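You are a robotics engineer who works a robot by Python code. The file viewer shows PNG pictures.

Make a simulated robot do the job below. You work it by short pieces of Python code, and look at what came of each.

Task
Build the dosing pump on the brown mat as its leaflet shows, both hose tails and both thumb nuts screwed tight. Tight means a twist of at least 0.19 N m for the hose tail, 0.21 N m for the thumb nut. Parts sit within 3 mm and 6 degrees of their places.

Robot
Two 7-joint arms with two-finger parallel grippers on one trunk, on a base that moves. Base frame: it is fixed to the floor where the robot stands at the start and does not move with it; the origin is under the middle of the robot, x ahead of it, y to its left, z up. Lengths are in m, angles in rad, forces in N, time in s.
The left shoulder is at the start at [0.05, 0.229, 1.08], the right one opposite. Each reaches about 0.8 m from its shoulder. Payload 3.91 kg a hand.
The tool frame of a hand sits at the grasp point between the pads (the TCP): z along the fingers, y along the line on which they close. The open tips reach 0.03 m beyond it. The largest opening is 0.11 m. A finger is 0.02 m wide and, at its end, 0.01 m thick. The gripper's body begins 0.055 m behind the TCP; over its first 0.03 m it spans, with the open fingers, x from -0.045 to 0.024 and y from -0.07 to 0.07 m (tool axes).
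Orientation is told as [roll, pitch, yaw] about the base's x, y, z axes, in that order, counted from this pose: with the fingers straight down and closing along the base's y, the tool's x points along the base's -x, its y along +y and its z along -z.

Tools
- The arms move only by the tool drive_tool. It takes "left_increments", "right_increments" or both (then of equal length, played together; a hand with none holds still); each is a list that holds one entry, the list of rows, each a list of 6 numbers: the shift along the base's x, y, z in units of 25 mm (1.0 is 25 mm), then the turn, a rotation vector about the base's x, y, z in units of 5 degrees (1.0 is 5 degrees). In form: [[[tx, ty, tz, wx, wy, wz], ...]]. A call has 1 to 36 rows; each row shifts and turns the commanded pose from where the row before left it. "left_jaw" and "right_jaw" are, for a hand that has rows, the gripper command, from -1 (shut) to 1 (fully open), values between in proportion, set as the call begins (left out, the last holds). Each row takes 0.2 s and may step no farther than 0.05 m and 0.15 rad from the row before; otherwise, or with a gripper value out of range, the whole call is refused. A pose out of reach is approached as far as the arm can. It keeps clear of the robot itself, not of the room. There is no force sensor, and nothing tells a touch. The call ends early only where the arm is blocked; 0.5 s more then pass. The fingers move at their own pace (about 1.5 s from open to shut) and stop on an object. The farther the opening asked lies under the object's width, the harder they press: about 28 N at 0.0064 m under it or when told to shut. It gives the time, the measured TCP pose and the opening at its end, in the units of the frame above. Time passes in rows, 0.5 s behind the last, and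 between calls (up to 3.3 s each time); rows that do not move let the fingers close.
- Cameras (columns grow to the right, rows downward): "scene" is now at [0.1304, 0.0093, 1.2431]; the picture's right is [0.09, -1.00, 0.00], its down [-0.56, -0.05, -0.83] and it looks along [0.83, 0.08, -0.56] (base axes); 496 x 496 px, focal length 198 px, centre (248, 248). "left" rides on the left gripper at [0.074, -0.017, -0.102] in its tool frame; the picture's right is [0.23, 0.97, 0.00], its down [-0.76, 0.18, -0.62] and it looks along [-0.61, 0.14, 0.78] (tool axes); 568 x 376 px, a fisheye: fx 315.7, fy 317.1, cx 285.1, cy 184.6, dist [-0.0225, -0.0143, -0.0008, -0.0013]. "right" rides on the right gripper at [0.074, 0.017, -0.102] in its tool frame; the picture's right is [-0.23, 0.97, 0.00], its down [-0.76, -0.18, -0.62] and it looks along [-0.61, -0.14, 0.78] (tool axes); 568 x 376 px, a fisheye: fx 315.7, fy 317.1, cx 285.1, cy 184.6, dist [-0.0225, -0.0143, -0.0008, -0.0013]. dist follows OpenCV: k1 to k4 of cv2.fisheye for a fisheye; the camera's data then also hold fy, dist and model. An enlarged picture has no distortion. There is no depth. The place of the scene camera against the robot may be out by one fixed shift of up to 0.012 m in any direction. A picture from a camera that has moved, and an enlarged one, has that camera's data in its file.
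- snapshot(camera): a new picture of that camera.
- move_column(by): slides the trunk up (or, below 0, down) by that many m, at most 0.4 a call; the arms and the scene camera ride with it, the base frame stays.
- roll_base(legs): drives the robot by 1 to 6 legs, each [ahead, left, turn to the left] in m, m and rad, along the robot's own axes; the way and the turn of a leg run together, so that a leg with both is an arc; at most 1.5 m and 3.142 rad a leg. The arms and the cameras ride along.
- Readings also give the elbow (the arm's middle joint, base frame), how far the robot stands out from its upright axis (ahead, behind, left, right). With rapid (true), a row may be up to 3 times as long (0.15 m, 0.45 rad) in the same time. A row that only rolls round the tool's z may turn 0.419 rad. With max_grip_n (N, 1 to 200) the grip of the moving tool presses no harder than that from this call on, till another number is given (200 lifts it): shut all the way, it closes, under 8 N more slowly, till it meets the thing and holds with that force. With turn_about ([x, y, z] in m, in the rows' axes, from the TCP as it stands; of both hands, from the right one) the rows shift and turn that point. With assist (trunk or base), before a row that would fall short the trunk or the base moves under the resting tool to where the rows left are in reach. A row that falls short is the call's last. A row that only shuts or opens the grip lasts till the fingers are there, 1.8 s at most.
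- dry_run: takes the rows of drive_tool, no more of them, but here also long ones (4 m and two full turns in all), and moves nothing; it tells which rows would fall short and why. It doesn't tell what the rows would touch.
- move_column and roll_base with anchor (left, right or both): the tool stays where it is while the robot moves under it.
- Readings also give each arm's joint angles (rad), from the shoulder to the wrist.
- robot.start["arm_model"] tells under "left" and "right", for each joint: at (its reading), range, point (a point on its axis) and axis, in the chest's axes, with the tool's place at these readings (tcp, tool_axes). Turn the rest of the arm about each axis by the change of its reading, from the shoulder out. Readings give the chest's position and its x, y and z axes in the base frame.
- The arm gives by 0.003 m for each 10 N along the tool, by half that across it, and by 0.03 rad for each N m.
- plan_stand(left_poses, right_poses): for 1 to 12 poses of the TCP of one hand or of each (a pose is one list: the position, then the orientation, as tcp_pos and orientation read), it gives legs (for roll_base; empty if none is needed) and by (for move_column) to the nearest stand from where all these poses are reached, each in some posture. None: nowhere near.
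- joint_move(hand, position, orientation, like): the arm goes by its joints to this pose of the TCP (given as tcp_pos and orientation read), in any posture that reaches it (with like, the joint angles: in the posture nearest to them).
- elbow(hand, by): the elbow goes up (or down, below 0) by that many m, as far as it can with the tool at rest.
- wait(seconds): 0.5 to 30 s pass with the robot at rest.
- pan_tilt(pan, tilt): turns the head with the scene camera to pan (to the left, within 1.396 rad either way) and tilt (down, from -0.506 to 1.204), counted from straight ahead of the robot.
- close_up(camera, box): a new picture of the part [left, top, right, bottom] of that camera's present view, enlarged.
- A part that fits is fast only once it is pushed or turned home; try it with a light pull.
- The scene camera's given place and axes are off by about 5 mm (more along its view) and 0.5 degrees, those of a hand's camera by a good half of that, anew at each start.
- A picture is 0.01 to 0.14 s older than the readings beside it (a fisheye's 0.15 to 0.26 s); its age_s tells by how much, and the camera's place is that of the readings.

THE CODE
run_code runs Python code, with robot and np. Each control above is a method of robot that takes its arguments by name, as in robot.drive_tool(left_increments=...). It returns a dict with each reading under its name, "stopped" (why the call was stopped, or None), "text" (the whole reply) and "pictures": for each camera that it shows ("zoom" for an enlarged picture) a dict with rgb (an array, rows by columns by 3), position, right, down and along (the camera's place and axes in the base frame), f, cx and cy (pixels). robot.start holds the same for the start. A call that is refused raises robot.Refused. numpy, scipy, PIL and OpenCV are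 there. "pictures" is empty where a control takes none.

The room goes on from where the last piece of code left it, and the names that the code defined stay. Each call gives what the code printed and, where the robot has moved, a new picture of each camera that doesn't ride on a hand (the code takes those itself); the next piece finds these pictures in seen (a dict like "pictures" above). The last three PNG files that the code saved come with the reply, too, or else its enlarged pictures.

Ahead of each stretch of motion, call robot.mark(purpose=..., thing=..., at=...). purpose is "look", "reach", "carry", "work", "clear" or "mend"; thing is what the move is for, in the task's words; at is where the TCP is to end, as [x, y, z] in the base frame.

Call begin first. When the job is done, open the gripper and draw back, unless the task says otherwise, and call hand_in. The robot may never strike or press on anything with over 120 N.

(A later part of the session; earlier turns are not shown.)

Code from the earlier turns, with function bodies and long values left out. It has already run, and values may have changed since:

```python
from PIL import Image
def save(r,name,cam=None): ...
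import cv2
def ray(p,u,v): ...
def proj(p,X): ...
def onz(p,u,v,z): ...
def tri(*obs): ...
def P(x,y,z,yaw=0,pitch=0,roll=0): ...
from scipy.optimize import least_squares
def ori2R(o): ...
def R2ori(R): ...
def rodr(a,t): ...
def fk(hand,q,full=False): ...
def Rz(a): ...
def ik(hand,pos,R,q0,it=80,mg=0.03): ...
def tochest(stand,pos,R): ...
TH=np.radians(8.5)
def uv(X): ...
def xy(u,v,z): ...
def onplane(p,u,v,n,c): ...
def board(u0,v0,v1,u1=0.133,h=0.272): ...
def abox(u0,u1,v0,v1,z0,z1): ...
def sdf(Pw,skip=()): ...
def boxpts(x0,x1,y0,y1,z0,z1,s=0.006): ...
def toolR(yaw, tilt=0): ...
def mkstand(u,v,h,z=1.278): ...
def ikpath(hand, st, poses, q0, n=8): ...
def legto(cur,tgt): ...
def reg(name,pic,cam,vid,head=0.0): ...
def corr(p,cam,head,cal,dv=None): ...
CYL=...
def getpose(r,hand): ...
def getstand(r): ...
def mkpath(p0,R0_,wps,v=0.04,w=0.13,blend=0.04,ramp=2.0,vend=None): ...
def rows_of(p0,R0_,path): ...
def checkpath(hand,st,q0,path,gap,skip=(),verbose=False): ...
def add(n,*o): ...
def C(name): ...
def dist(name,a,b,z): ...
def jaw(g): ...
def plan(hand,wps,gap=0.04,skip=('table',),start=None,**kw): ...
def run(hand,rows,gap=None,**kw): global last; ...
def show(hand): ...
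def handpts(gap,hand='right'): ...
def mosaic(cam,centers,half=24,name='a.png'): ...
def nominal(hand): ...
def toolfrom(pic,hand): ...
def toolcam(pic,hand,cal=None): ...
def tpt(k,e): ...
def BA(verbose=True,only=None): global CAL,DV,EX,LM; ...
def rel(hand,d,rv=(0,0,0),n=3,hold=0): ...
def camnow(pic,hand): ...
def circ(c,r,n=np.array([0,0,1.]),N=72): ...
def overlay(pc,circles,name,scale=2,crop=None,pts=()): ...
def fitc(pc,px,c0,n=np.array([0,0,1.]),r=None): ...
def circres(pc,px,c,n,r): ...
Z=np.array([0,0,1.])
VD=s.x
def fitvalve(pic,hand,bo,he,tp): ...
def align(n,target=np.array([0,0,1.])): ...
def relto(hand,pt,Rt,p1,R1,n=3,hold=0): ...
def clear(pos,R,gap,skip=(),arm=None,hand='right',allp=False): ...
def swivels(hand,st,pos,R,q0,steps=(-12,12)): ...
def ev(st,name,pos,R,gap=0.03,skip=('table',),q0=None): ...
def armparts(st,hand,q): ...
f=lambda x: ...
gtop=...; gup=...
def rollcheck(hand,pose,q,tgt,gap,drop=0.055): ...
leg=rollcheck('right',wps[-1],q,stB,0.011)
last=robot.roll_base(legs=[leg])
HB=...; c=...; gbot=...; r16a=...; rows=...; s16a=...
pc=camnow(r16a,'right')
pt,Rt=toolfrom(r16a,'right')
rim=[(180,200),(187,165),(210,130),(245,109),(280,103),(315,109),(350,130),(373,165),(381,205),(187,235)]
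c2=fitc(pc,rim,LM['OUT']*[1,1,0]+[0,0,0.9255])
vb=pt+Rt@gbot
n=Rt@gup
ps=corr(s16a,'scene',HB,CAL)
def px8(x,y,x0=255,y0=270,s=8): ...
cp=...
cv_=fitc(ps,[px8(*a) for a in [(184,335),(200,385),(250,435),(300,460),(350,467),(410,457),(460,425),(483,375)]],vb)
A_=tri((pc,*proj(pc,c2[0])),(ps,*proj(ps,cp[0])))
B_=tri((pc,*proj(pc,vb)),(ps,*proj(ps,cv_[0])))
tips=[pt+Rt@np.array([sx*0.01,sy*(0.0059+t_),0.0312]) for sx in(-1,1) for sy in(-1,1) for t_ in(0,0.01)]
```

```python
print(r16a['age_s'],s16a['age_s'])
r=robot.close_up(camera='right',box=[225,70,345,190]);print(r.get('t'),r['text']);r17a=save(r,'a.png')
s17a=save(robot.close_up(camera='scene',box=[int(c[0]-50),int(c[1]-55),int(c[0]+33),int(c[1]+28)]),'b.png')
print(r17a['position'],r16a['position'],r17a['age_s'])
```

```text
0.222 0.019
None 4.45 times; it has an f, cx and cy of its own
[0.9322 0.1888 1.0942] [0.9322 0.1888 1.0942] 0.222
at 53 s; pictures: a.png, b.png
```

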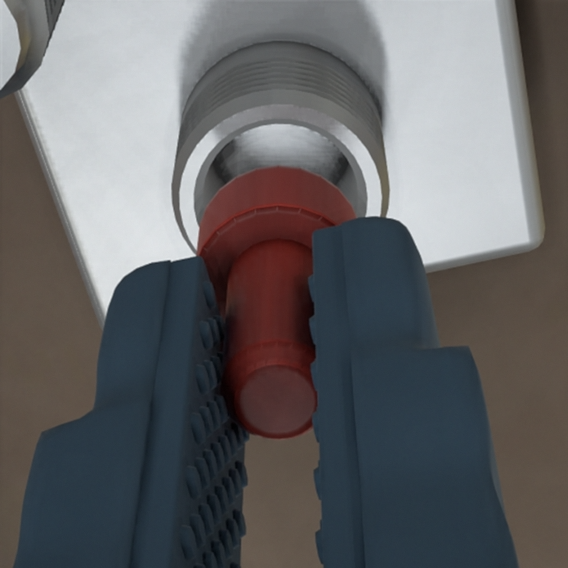

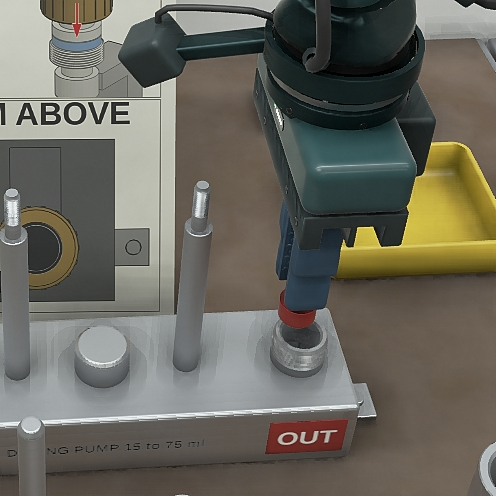

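```python
last=robot.wait(seconds=0.5);show('right')
r17a=save(robot.close_up(camera='right',box=[225,70,345,190]),'a.png')
s17a=save(robot.close_up(camera='scene',box=[int(c[0]-50),int(c[1]-55),int(c[0]+33),int(c[1]+28)]),'b.png')
print(r17a['position'],r16a['position'],r17a['age_s'])
```

```text
t 53.3 stopped None uvz [ 0.9315 -0.0245  0.9921] rpy(table) [ -0.1  -0.1 -90. ] gap 0.0104 q [1.602, 0.684, -1.927, 1.468, -1.51, 1.241, -0.661] elbow [ 0.7417 -0.2349  1.2769] chestz 1.2773
[0.9319 0.1893 1.0957] [0.9322 0.1888 1.0942] 0.233
at 53 s; pictures: scene, a.png, b.png
```

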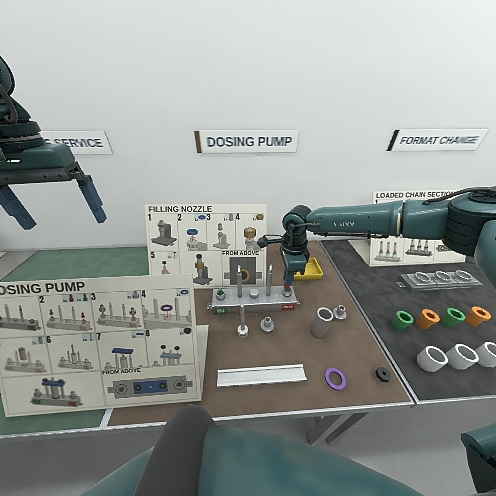

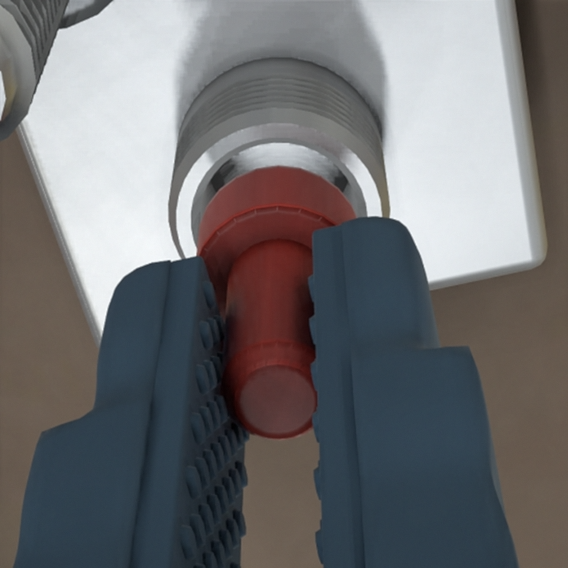

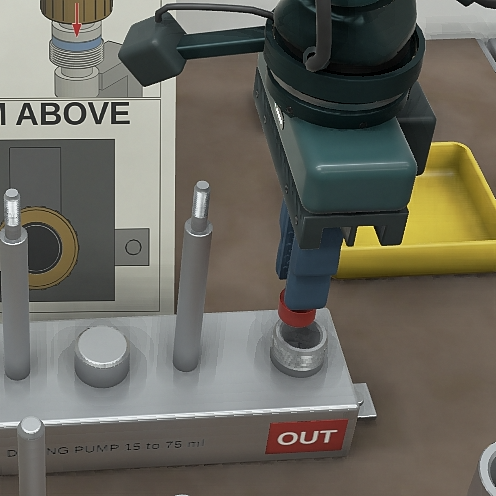

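```python
pc=camnow(r17a,'right');pt,Rt=toolfrom(r17a,'right');print('tool',uv(pt))
rim=[(177,220),(184,185),(207,150),(243,129),(280,123),(316,129),(352,151),(375,185),(381,215),(183,252)]
for z in (0.924,0.926,0.928):
    c2=fitc(pc,rim,LM['OUT']*[1,1,0]+[0,0,z]);print(uv(c2[0]),c2[1:],Rt.T@(c2[0]-pt))
vb=pt+Rt@gbot;print('valve bottom',uv(vb),gbot)
```

```text
tool [ 0.9324 -0.0244  0.9933]
[ 0.9308 -0.0306  0.924 ] (np.float64(0.013774935378706324), 0.00013127319781917716) [-0.006  -0.0016  0.0693]
[ 0.931  -0.0297  0.926 ] (np.float64(0.013617062978708275), 0.0001297686994695714) [-0.0051 -0.0013  0.0673]
[ 0.9312 -0.0287  0.928 ] (np.float64(0.013459189573350875), 0.0001282635195716808) [-0.0041 -0.0011  0.0653]
valve bottom [ 0.9318 -0.0262  0.9386] [-0.0016 -0.0005  0.0547]
at 53 s; pictures: none, as the robot has not moved
```

```python
rows=rel('right',xy(-0.0007,-0.0035,-0.006),n=2)+rel('right',[0,0,-0.025],n=4,hold=2)
run('right',rows)
r18a=save(robot.close_up(camera='right',box=[225,70,345,190]),'a.png')
s18a=save(robot.close_up(camera='scene',box=[int(c[0]-50),int(c[1]-55),int(c[0]+33),int(c[1]+28)]),'b.png')
```

```text
t 55.1 stopped None uvz [ 0.9315 -0.028   0.9602] rpy(table) [ -0.1  -0.1 -90. ] gap 0.0104 q [1.543, 0.67, -1.948, 1.433, -1.538, 1.178, -0.672] elbow [ 0.7412 -0.229   1.2662] chestz 1.2798
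at 55 s; pictures: scene, a.png, b.png
```

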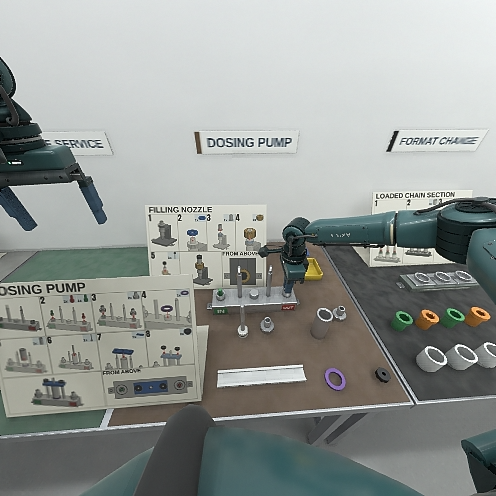

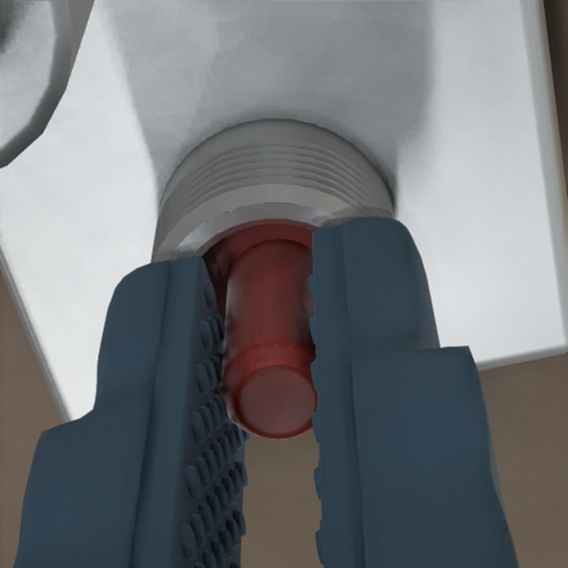

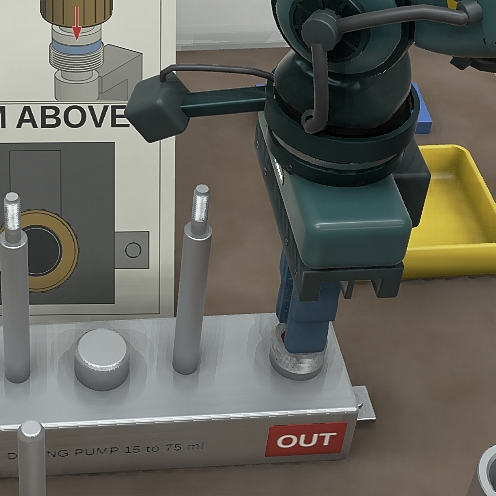

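```python
robot.mark(purpose='clear',thing='red valve',at=[float(a) for a in LM['OUT']+[0,0,0.09]])
run('right',[[0]*6],gap=0.03)
r19a=save(robot.close_up(camera='right',box=[225,70,345,190]),'a.png')
s19a=save(robot.close_up(camera='scene',box=[205,255,355,345]),'b.png')
CYL['red']=(0.9317,-0.027,0.9,0.944,0.007)
Rt1=toolR(-40,0);ptl=LM['tailR']*[1,1,0]+[0,0,0.896]
p0,Rr=getpose(last,'right')
wps=[(p0+xy(0,-0.005,0.05),Rr,0.03),(ptl+xy(0.01,0.02,0.11),Rt1),(ptl+[0,0,0.045],Rt1,0.03)]
rows=plan('right',wps,gap=0.06,skip=('table','body','red','tailR'))
```

```text
t 55.9 stopped None uvz [ 0.9316 -0.028   0.9601] rpy(table) [ -0.1  -0.1 -90. ] gap 0.0295 q [1.543, 0.67, -1.948, 1.431, -1.538, 1.178, -0.672] elbow [ 0.7412 -0.229   1.2662] chestz 1.2798
rows 13 ik err 0.0001 q [ 1.55  1.13 -2.03  1.68 -1.63  1.1  -1.75] [(0.0296, 0, ('cam', 'rodRt')), (0.0346, 5, ('fing', 'cyl')), (0.0351, 0, ('body', 'rodR')), (0.0351, 0, ('body', 'rodRt')), (0.0412, 0, ('collar', 'rodRt'))]
dry: every row is in reach
at 56 s; pictures: scene, a.png, b.png
```

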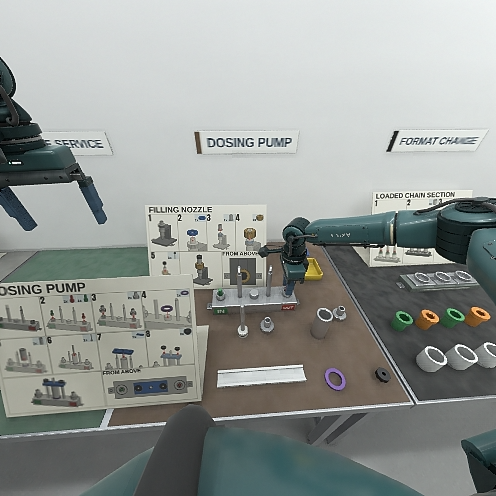

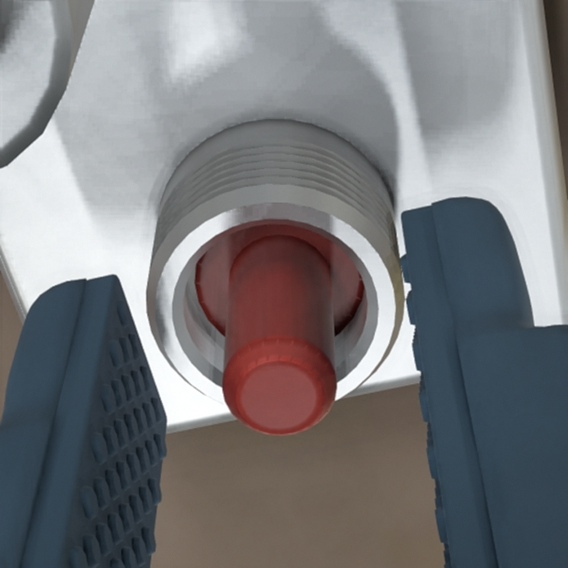

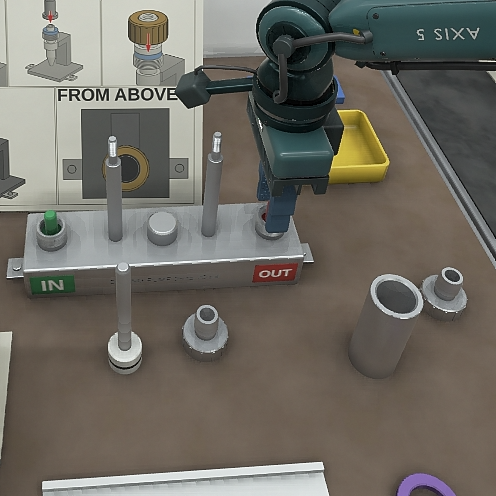

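```python
pc=camnow(r19a,'right');pt,Rt=toolfrom(r19a,'right');print('tool',uv(pt))
rim=[(157,305),(165,262),(190,228),(230,208),(272,203),(320,211),(360,236),(387,272),(395,308),(385,350),(360,382),(165,345),(190,380)]
for z in (0.9235,0.9255,0.9275):
    c2=fitc(pc,rim,LM['OUT']*[1,1,0]+[0,0,z]);print(uv(c2[0]),c2[1:],Rt.T@(c2[0]-pt))
robot.mark(purpose='reach',thing='hose tail',at=[float(a) for a in ptl])
def settle(rows,n=2): return rows+[[0.]*6]*n
run('right',settle(rows),gap=0.062)
r20a=save(robot.close_up(camera='right',box=[195,20,375,200]),'a.png')
s20a=save(robot.close_up(camera='scene',box=[298,260,381,343]),'b.png')
```

```text
tool [ 0.932  -0.028   0.9624]
[ 0.9308 -0.031   0.9235] (np.float64(0.013864019759458435), 0.0003924144292219763) [-0.0028 -0.0012  0.0389]
[ 0.9311 -0.0299  0.9255] (np.float64(0.0136714723325385), 0.00038696447896434394) [-0.0017 -0.0009  0.0369]
[ 0.9314 -0.0288  0.9275] (np.float64(0.013478924905073124), 0.00038151452837451375) [-0.0006 -0.0007  0.0349]
t 59.2 stopped None uvz [ 0.8684 -0.1861  0.9415] rpy(table) [  0.1   0.3 -40.2] gap 0.0616 q [1.559, 1.136, -2.033, 1.677, -1.627, 1.1, -1.747] elbow [ 0.653  -0.3428  1.2692] chestz 1.2794
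at 59 s; pictures: scene, a.png, b.png
```

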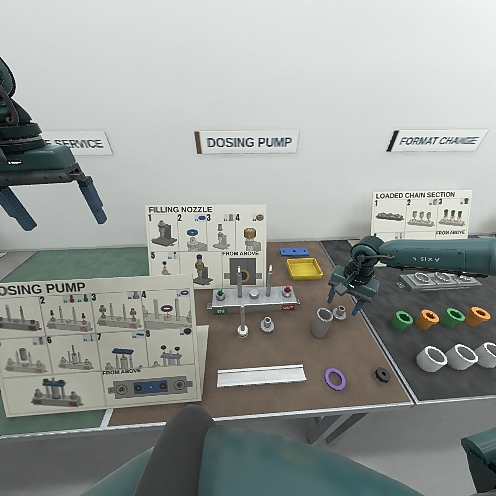

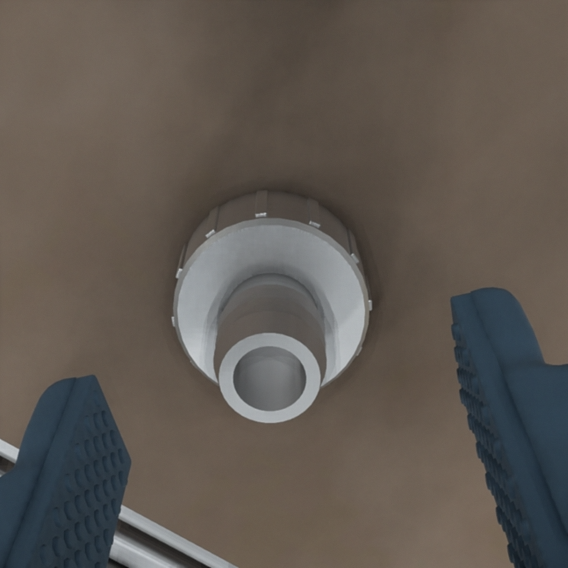

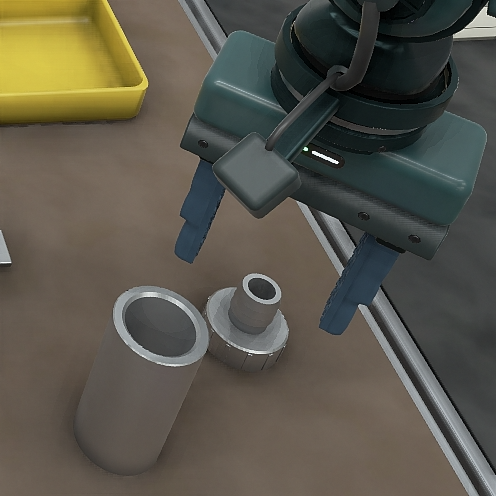

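```python
pc=camnow(r20a,'right');pt,Rt=toolfrom(r20a,'right');ps=corr(s20a,'scene',HB,CAL);print('tool',uv(pt))
X,e=tri((pc,269.5,378),(ps,262,289));print(uv(X),e,uv(LM['tailR']))
zt=0.904
cb=fitc(pc,[(219,378),(270,333),(321,377),(270,423),(234,346),(306,346),(306,410),(234,410)],X*[1,1,0]+[0,0,zt]);print('barb',uv(cb[0]),cb[1:],'in tool',Rt.T@(cb[0]-pt))
top=cb[0]
nt=[(174,305),(185,265),(215,234),(262,218),(310,226),(350,257),(368,303),(360,345),(182,345)];nb=[(190,240),(213,210),(262,191),(310,198),(345,224)]
s=least_squares(lambda x:circres(pc,nt,top-Z*x[0],Z,x[1]),[0.025,0.019]);print('nut top',s.x,s.fun);rn=s.x[1]
s=least_squares(lambda x:circres(pc,nb,top-Z*x[0],Z,rn),[0.04]);print('nut bottom',s.x,s.fun)
for px in [(261,215),(314,223),(354,258),(370,304),(210,234),(180,273),(173,321)]:
    d=Rt.T@(onz(pc,*px,zt-0.027)-top);print(np.degrees(np.arctan2(d[1],d[0])).round(1),np.hypot(*d[:2]).round(4),end=' | ')
tips=[pt+Rt@np.array([sx*0.01,sy*(0.0315+t_),0.0312]) for sx in(-1,1) for sy in(-1,1) for t_ in(0,0.01)]
overlay(ps,[(top,cb[1]),(top-Z*0.026,rn),(top-Z*s.x[0],rn)],'b.png',scale=4,crop=(160,200,400,400),pts=tips)
```

```text
tool [ 0.8675 -0.1849  0.9422]
[ 0.8666 -0.1864  0.9059] [0.0006, 0.0006] [ 0.8678 -0.1858  0.9043]
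barb [ 0.8673 -0.1882  0.904 ] (np.float64(0.009552444250445352), 5.528385197492436e-05) in tool [-0.0021 -0.0026  0.0382]
nut top [0.0279 0.0206] [ 0.0001  0.0001  0.      0.     -0.0001 -0.0001 -0.0001 -0.0002  0.0001]
nut bottom [0.0453] [-0.      0.0001 -0.0002  0.      0.0002]
8.2 0.0215 | 36.5 0.0216 | 66.1 0.0211 | 95.5 0.0209 | -21.2 0.0214 | -49.6 0.021 | -79.5 0.021 |
at 59 s; pictures: b.png
```

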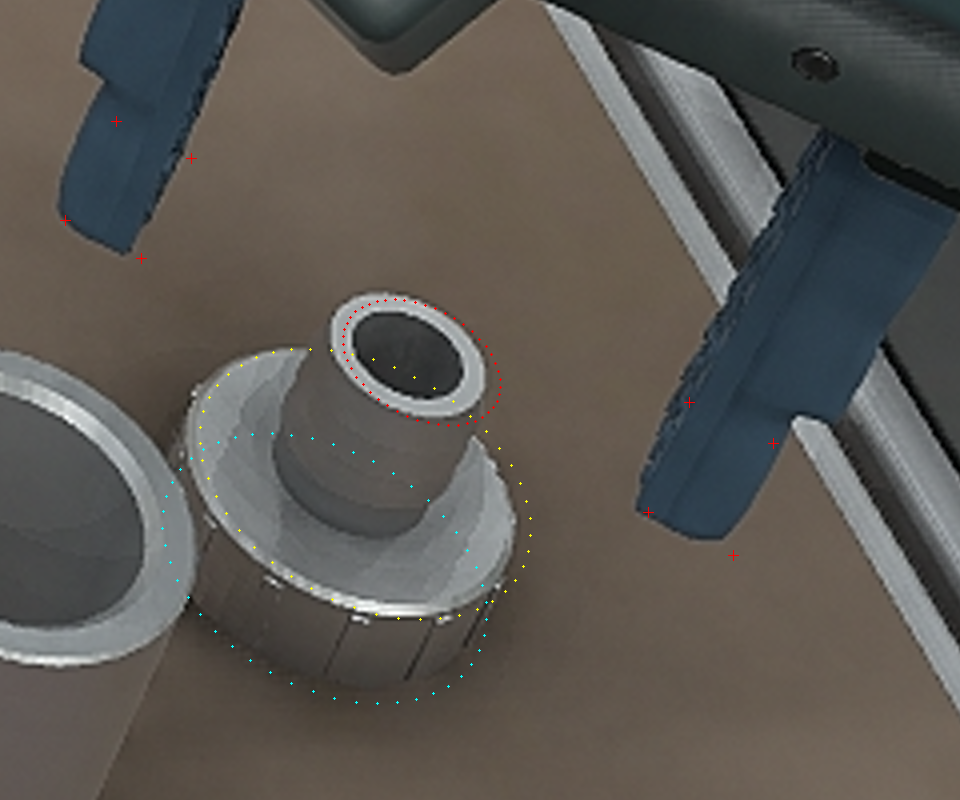

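```python
d=Rt@np.array([-0.0021,-0.0026,0.0478])
run('right',rel('right',d,[0,0,np.radians(8.5)],n=4,hold=1))
r21a=save(robot.close_up(camera='right',box=[195,70,375,250]),'a.png')
s21a=save(robot.close_up(camera='scene',box=[298,260,381,343]),'b.png')
```

```text
t 60.4 stopped None uvz [ 0.8679 -0.1899  0.8935] rpy(table) [ -0.1   0.2 -31.4] gap 0.0616 q [1.447, 1.077, -2.047, 1.58, -1.641, 0.988, -1.918] elbow [ 0.6623 -0.3317  1.2501] chestz 1.2794
at 60 s; pictures: scene, a.png, b.png
```

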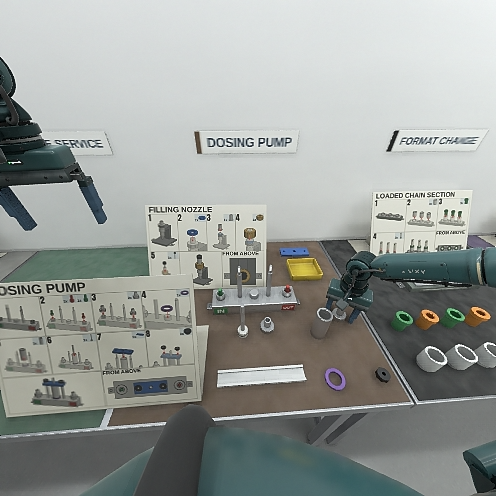

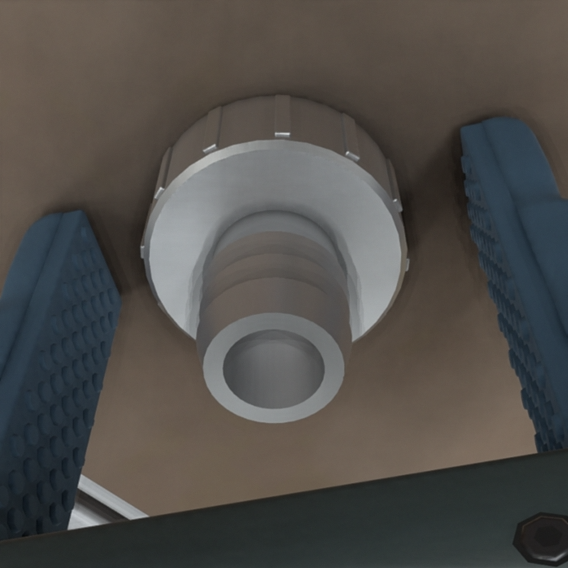

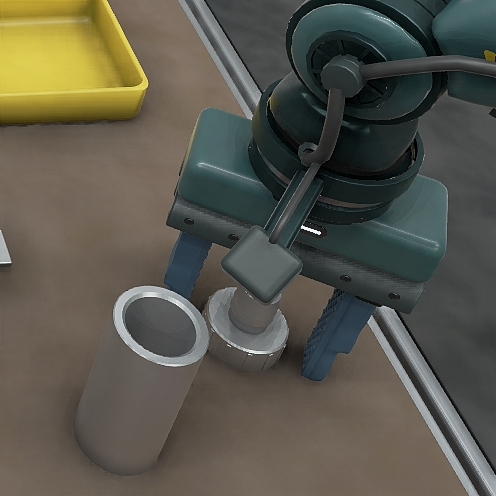

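```python
tc0=toolcam(r20a,'right');tc1=toolcam(r21a,'right');Zt=np.array([0,0,-1.])
b0=[(219,378),(270,333),(321,377),(270,423),(234,346),(306,346),(306,410),(234,410)];b1=[(203,368),(274,312),(344,367),(274,423),(224,329),(324,328),(324,406),(224,407)]
nt1=[(145,250),(157,200),(190,165),(235,143),(280,139),(325,148),(370,175),(398,215),(406,255),(395,300),(160,302)];nb1=[(175,142),(210,112),(250,98),(280,95),(320,103),(360,127)]
for z in (-0.012,-0.010,-0.008,-0.006):
    a=fitc(tc0,b0,np.array([0,0,z+0.0478]));b=fitc(tc1,b1,np.array([0,0,z]))
    s=least_squares(lambda x:circres(tc1,nt1,b[0]-Zt*x[0],Zt,x[1]),[0.025,0.019]);s2_=least_squares(lambda x:circres(tc1,nb1,b[0]-Zt*x[0],Zt,s.x[1]),[0.04])
    print(z,a[0],a[1].round(5),b[0],b[1].round(5),s.x,np.abs(s.fun).max().round(4),s2_.x)
```

```text
-0.012 [-0.0008 -0.0023  0.0358] 0.0094 [ 0.0027 -0.0002 -0.012 ] 0.00923 [0.0267 0.02  ] 0.0003 [0.0422]
-0.01 [-0.0019 -0.0026  0.0378] 0.00954 [ 0.0011 -0.0006 -0.01  ] 0.00943 [0.0273 0.0204] 0.0003 [0.0431]
-0.008 [-0.003  -0.0029  0.0398] 0.00967 [-0.0004 -0.001  -0.008 ] 0.00963 [0.0278 0.0208] 0.0003 [0.044]
-0.006 [-0.004  -0.0032  0.0418] 0.0098 [-0.002  -0.0014 -0.006 ] 0.00982 [0.0284 0.0213] 0.0003 [0.0449]
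at 60 s; pictures: none, as the robot has not moved
```

```python
run('right',[[0]*6],gap=0)
r22a=save(robot.close_up(camera='right',box=[195,70,375,250]),'a.png')
s22a=save(robot.close_up(camera='scene',box=[298,260,381,343]),'b.png')
```

```text
t 61.7 stopped None uvz [ 0.8675 -0.1885  0.8934] rpy(table) [  0.1   0.2 -31.4] gap 0.0395 q [1.447, 1.079, -2.047, 1.583, -1.642, 0.988, -1.915] elbow [ 0.6623 -0.3317  1.2501] chestz 1.2794
at 62 s; pictures: scene, a.png, b.png
```

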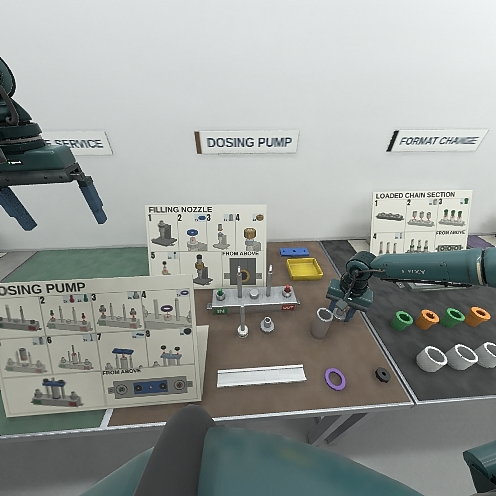

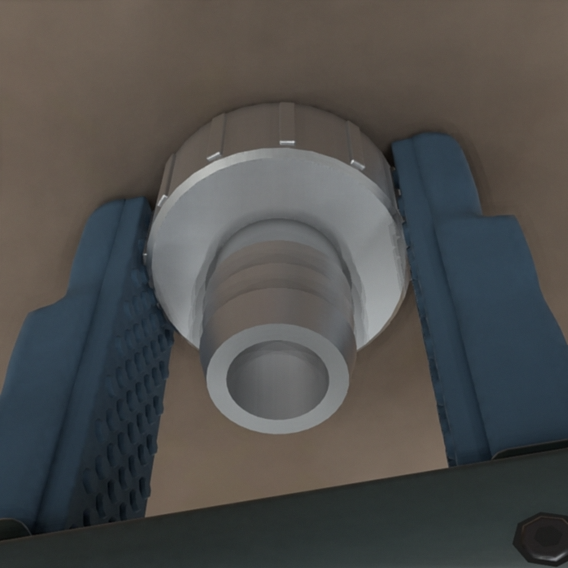

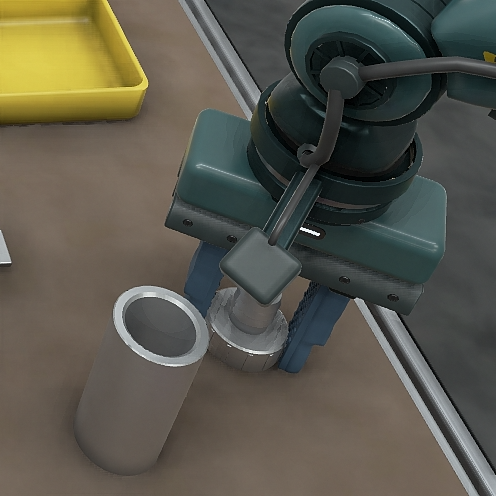

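```python
tc=toolcam(r22a,'right')
b=fitc(tc,[(206,379),(278,323),(350,378),(278,434),(227,339),(329,339),(329,418),(227,418)],np.array([0,0,-0.0095]));print(b)
tbot=b[0]+[0,0,0.0433]
OUT=xy(0.9315,-0.0275,0.9255);IN=xy(0.9308,0.1878,0.9255)
Ro=toolR(-40,0);po=OUT+[0,0,0.012]-Ro@tbot
robot.mark(purpose='carry',thing='hose tail to the OUT port',at=[float(a) for a in po-[0,0,0.016]])
CYL.pop('tailR')
p0,Rr=getpose(last,'right')
wps=[(p0+[0,0,0.07],Rr,0.03),(xy(0.89,-0.14,1.02),Ro),(po+[0,0,0.045],Ro),(po,Ro,0.02)]
rows=plan('right',wps,gap=0.04,skip=('table','body'))
path=mkpath(p0,Rr,wps);print([ (round(float(np.linalg.norm((p-OUT)[:2])),3),round(float(p[2]-0.034),3)) for p,R in path])
run('right',settle(rows))
r23a=save(robot.close_up(camera='right',box=[195,40,375,220]),'a.png')
s23a=save(robot.close_up(camera='scene',box=[240,235,323,318]),'b.png')
```

```text
(array([-0.0013, -0.0006, -0.0095]), np.float64(0.009744487827937121), 4.1385410645146045e-05)
rows 12 ik err 0.0001 q [ 1.56  0.68 -1.93  1.45 -1.54  1.2  -1.54] [(0.0101, 10, ('body', 'rodRt')), (0.013, 11, ('fing', 'red')), (0.018, 11, ('body', 'rodR')), (0.022, 9, ('fing', 'rodR')), (0.0245, 9, ('fing', 'rodRt'))]
dry: every row is in reach
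[(0.173, 0.867), (0.173, 0.887), (0.17, 0.916), (0.157, 0.944), (0.131, 0.97), (0.099, 0.983), (0.062, 0.984), (0.026, 0.982), (0.004, 0.973), (0.001, 0.956), (0.001, 0.943), (0.001, 0.937)]
t 64.6 stopped None uvz [ 0.9312 -0.0261  0.971 ] rpy(table) [  0.2  -0.2 -40.1] gap 0.0395 q [1.587, 0.681, -1.957, 1.463, -1.52, 1.194, -1.532] elbow [ 0.7434 -0.2359  1.2654] chestz 1.2734
at 65 s; pictures: scene, a.png, b.png
```

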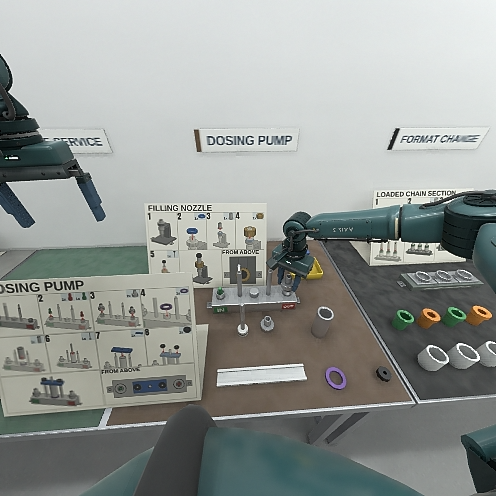

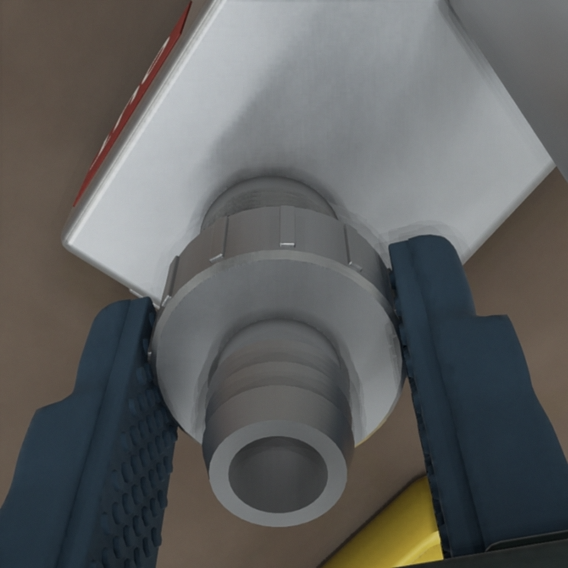

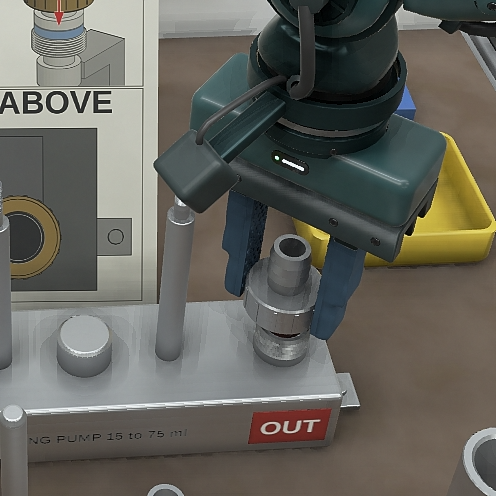

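```python
t19=toolcam(r19a,'right');c19=fitc(t19,rim,np.array([0,0,0.035]));print(c19)
arc=[(165,188),(200,145),(240,124),(272,119),(310,124),(350,146),(388,196)]
s=least_squares(lambda x:circres(t19,arc,c19[0]-Zt*x[0],Zt,x[1]),[0.018,0.015]);print('base',s.x,s.fun);PB=s.x
t17=toolcam(r17a,'right');c17=fitc(t17,[(177,220),(184,185),(207,150),(243,129),(280,123),(316,129),(352,151),(375,185),(381,215),(183,252)],np.array([0,0,0.066]))
arc=[(180,130),(205,88),(240,65),(280,58),(320,64),(355,88),(380,128)]
s=least_squares(lambda x:circres(t17,arc,c17[0]-Zt*x[0],Zt,x[1]),[0.018,0.015]);print(c17,'base',s.x,s.fun)
tc=toolcam(r23a,'right');pt,Rt=toolfrom(r23a,'right')
arc=[(203,224),(215,200),(240,182),(270,176),(300,181),(325,198),(338,218)]
for z in (0.062,0.064,0.066): print(fitc(tc,arc,np.array([0,0,z]),r=PB[1]),fitc(tc,arc,np.array([0,0,z]))[1])
b=fitc(tc,[(209,473),(278,420),(347,472),(278,527),(229,435),(327,435),(327,511),(229,511)],np.array([0,0,-0.0095]));print('tail',b)
ps=corr(s23a,'scene',HB,CAL);tb=pt+Rt@tbot;pb=pt+Rt@fitc(tc,arc,np.array([0,0,0.064]),r=PB[1])[0]
overlay(ps,[(pb,PB[1]),(tb,0.0205),(tb+Z*0.0433,0.0097)],'b.png',scale=7,crop=(225,225,350,375))
```

```text
(array([-0.0007, -0.0007,  0.035 ]), np.float64(0.01348359997958708), 0.00037666365744771883)
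base [0.0198 0.0146] [ 0.0001 -0.      0.0001  0.0001  0.     -0.0002 -0.    ]
(array([-0.0045, -0.0012,  0.066 ]), np.float64(0.013514379388081905), 0.0001245480766266481) base [0.0196 0.0149] [-0.0001 -0.0001 -0.     -0.0001  0.0002  0.      0.0001]
(array([-0.   , -0.002,  0.062]), np.float64(0.014631617401959628), 0.0001835587446012074) 0.014420632811028889
(array([-0.0007, -0.0022,  0.064 ]), np.float64(0.014631617401959628), 0.00011354098287837122) 0.014592906779990145
(array([-0.0014, -0.0024,  0.066 ]), np.float64(0.014631617401959628), 0.00014660583834159337) 0.014765180149646472
tail (array([-0.0013, -0.0006, -0.0095]), np.float64(0.00968417567018675), 6.964733000639454e-05)
at 65 s; pictures: b.png
```

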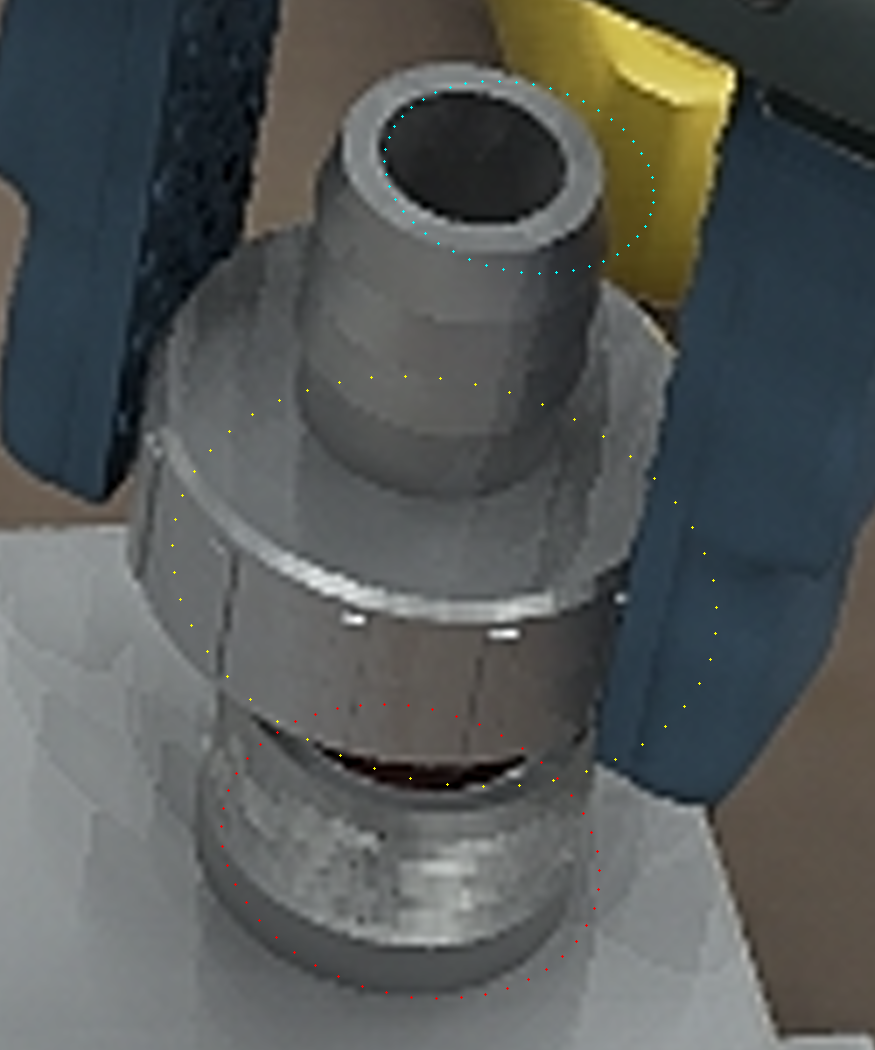

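```python
d=Rt@np.array([-0.0016,-0.0022,0.0]);d[2]=-0.005
run('right',rel('right',d,n=2)+rel('right',[0,0,-0.0125],n=3,hold=2))
r24a=save(robot.close_up(camera='right',box=[195,40,375,220]),'a.png')
s24a=save(robot.close_up(camera='scene',box=[240,235,323,318]),'b.png')
def crops(pics,box,name,s=5):
    Image.fromarray(np.concatenate([cv2.resize(p['rgb'][box[1]:box[3],box[0]:box[2]],None,fx=s,fy=s,interpolation=cv2.INTER_CUBIC) for p in pics],1)).save(name)
crops([s23a,s24a],(225,225,350,385),'c.png')
```

```text
t 66.1 stopped None uvz [ 0.9309 -0.0304  0.954 ] rpy(table) [  0.2  -0.3 -40.1] gap 0.0395 q [1.552, 0.674, -1.963, 1.44, -1.536, 1.164, -1.541] elbow [ 0.7431 -0.2306  1.2613] chestz 1.2734
at 66 s; pictures: scene, a.png, b.png, c.png
```

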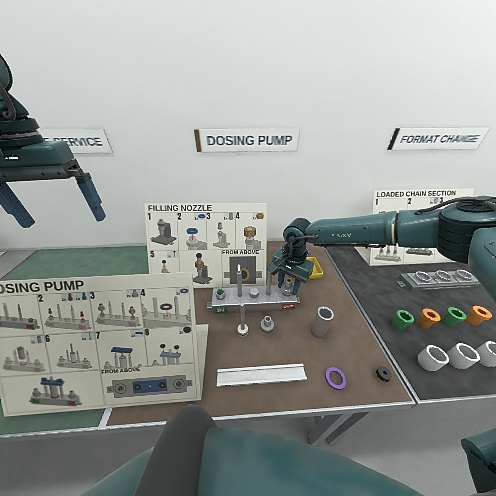

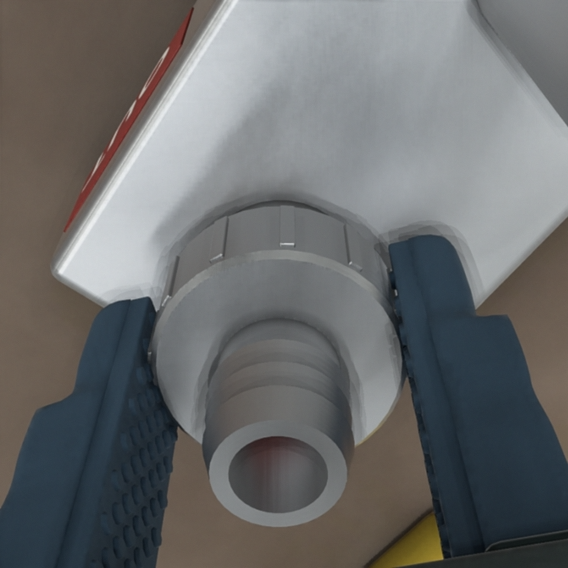

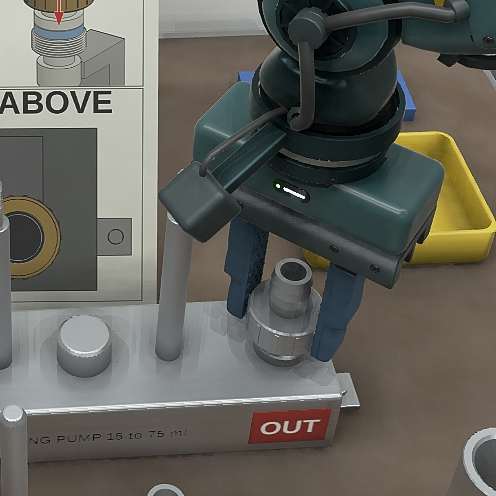

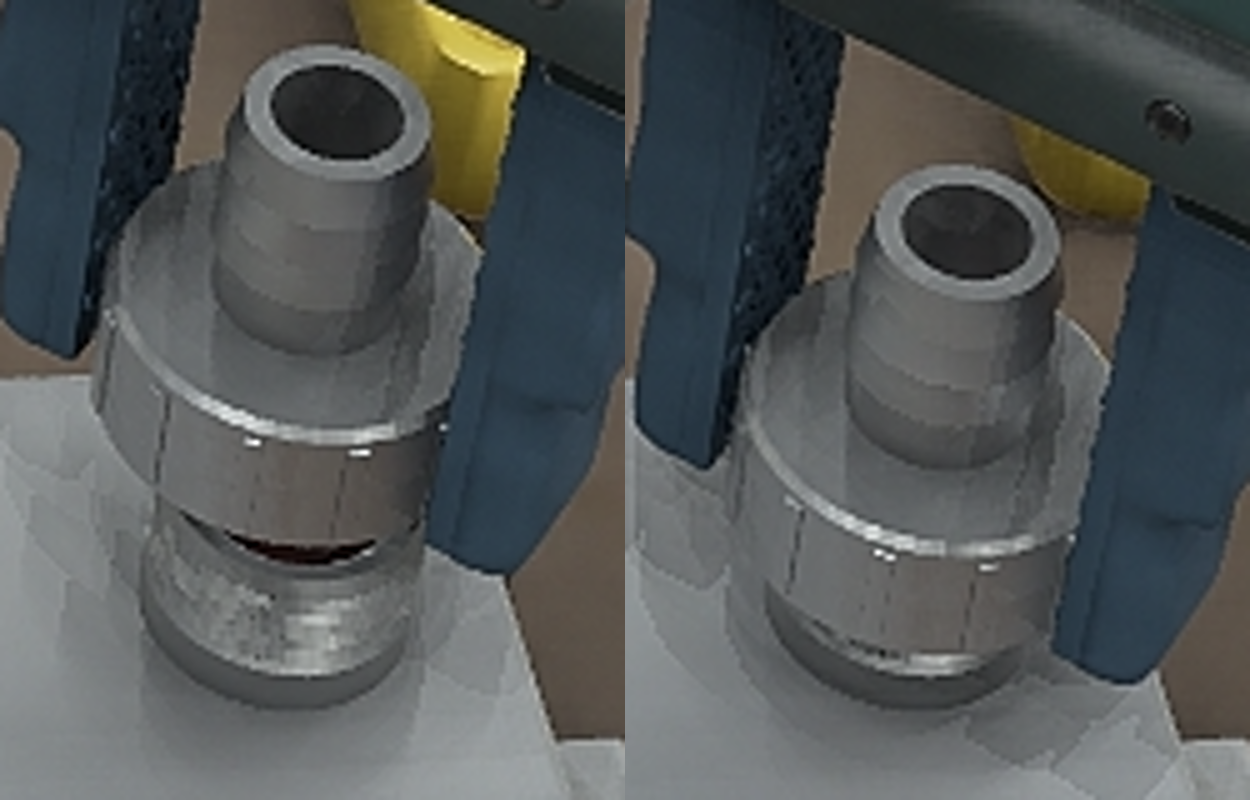

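```python
def track(p0,p1,c,half=22,search=45):
    # sub-pixel shift of a patch between two pictures
    g0=cv2.cvtColor(p0['rgb'],cv2.COLOR_RGB2GRAY);g1=cv2.cvtColor(p1['rgb'],cv2.COLOR_RGB2GRAY);x,y=int(c[0]),int(c[1])
    T=g0[y-half:y+half,x-half:x+half];x0,y0=max(0,x-half-search),max(0,y-half-search);S=g1[y0:y+half+search,x0:x+half+search]
    m=cv2.matchTemplate(S,T,cv2.TM_CCOEFF_NORMED);_,mx,_,(i,j)=cv2.minMaxLoc(m)
    def sub(a,b,c_): return 0.5*(a-c_)/(a-2*b+c_)
    di=sub(*m[j,i-1:i+2]) if 0<i<m.shape[1]-1 else 0;dj=sub(*m[j-1:j+2,i]) if 0<j<m.shape[0]-1 else 0
    return np.array([x0+i+di-(x-half),y0+j+dj-(y-half)]),round(mx,3)
print(track(s23a,s24a,(292,247),17),track(s23a,s24a,(290,425),30,8))
t0_=tb+Z*0.0433;print(proj(ps,t0_+d+[0,0,-0.0125])-proj(ps,t0_),'per mm',proj(ps,t0_-Z*0.018)-proj(ps,t0_-Z*0.017))
run('right',rel('right',[0,0,-0.003],n=2,hold=2))
r25a=save(robot.close_up(camera='right',box=[195,40,375,220]),'a.png')
s25a=save(robot.close_up(camera='scene',box=[240,235,323,318]),'b.png')
print(track(s24a,s25a,(293,271),17,10),track(s24a,s25a,(290,425),30,8),'hand: tail',track(r24a,r25a,(278,473),60,10),'corner',track(r24a,r25a,(62,265),25,20))
```

```text
(array([ 1.0213, 23.8997], dtype=float32), 0.905) (array([0.0144, 0.0032], dtype=float32), 0.999)
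[ 0.7736 23.7585] per mm [-0.2504  1.3312]
t 67.0 stopped None uvz [ 0.9322 -0.0292  0.9534] rpy(table) [  0.2  -0.3 -40.1] gap 0.0394 q [1.548, 0.672, -1.963, 1.436, -1.538, 1.162, -1.543] elbow [ 0.7434 -0.232   1.2614] chestz 1.2735
(array([-0.2379,  0.9157], dtype=float32), 0.959) (array([-0.2738, -0.0487], dtype=float32), 0.988) hand: tail (array([1.5078, 1.0105], dtype=float32), 0.985) corner (array([-1.743 ,  2.1324], dtype=float32), 0.999)
at 67 s; pictures: scene, a.png, b.png
```

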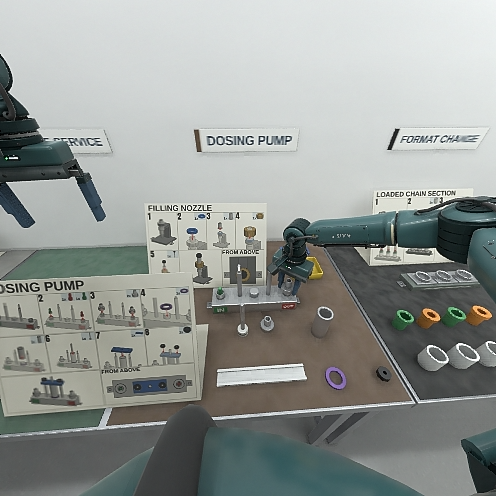

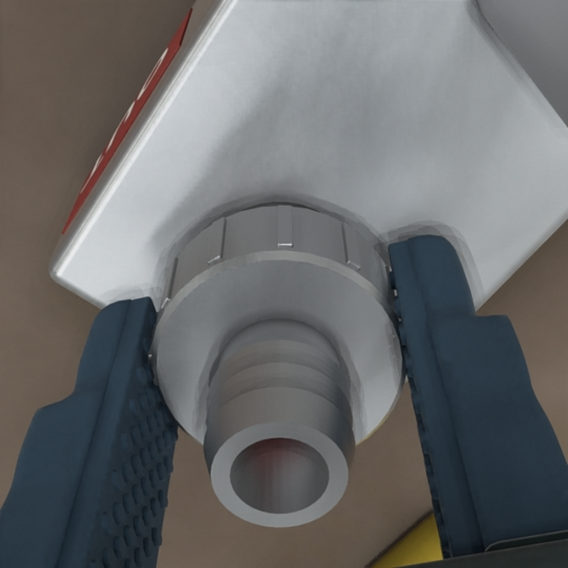

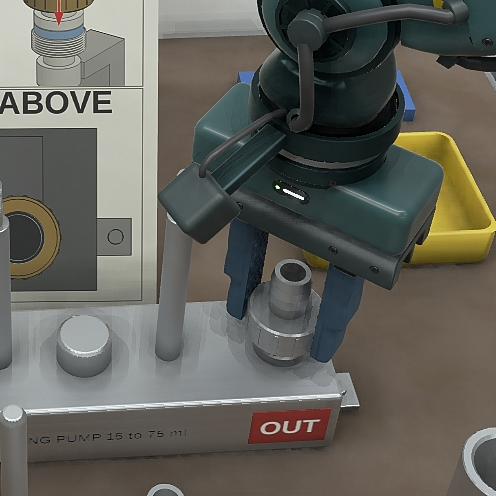

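```python
def roll(deg,step=0.33):
    a=np.radians(deg);n=int(np.ceil(abs(a)/step))+1;f=np.ones(n);f[0]=f[-1]=0.5;f/=f.sum()
    return [[0.,0.,0.,0.,0.,float(a*k/np.radians(5))] for k in f]
rows=roll(-102,0.28);print(np.radians(5)*np.array(rows)[:,5]);print(robot.dry_run(right_increments=[rows])['text'])
robot.mark(purpose='work',thing='hose tail on the OUT port',at=[float(a) for a in getpose(last,'right')[0]])
try:
    run('right',settle(rows))
except robot.Refused as e: print('refused',e)
r26a=save(robot.close_up(camera='right',box=[195,40,375,220]),'a.png')
s26a=save(robot.close_up(camera='scene',box=[240,235,323,318]),'b.png')
```

```text
[-0.1272 -0.2543 -0.2543 -0.2543 -0.2543 -0.2543 -0.2543 -0.1272]
every row is in reach
t 69.1 stopped None uvz [ 0.9317 -0.029   0.9529] rpy(table) [   0.1   -0.2 -142.5] gap 0.0395 q [1.532, 0.663, -1.962, 1.421, -1.541, 1.162, 0.241] elbow [ 0.7437 -0.232   1.2623] chestz 1.2793
at 69 s; pictures: scene, a.png, b.png
```

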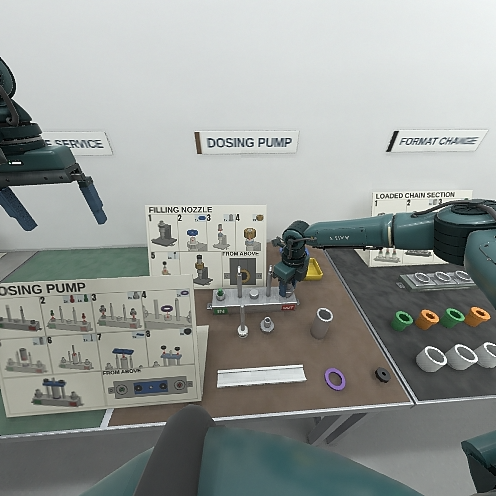

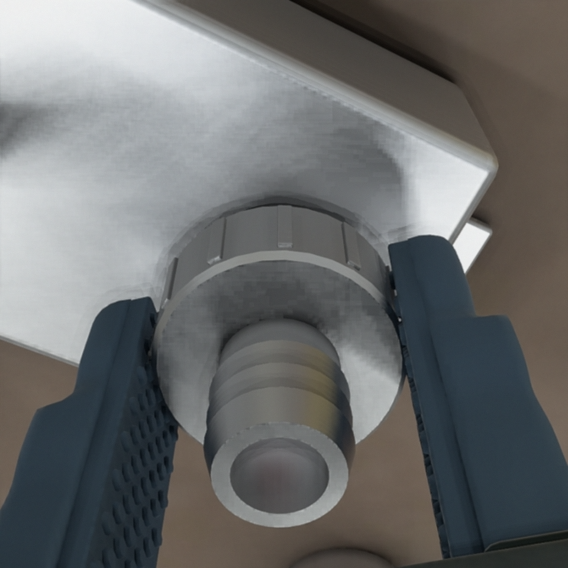

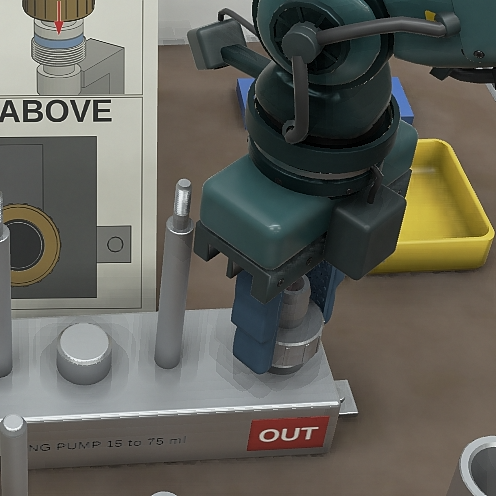

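```python
run('right',settle([[0.]*6]+roll(104,0.38),1),gap=0.052)
r27a=save(robot.close_up(camera='right',box=[195,40,375,220]),'a.png')
s27a=save(robot.close_up(camera='scene',box=[240,235,323,318]),'b.png')
print(track(s25a,s27a,(293,272),15,15),track(s25a,s27a,(290,425),30,15))
crops([s25a,s27a],(225,235,350,395),'c.png')
```

```text
t 71.3 stopped None uvz [ 0.9302 -0.0295  0.9528] rpy(table) [  0.2  -0.2 -38.3] gap 0.0525 q [1.546, 0.67, -1.972, 1.436, -1.536, 1.15, -1.574] elbow [ 0.7432 -0.2327  1.2608] chestz 1.2758
(array([-0.5601,  4.8177], dtype=float32), 0.936) (array([-0.7265,  3.7044], dtype=float32), 0.929)
at 71 s; pictures: scene, a.png, b.png, c.png
```

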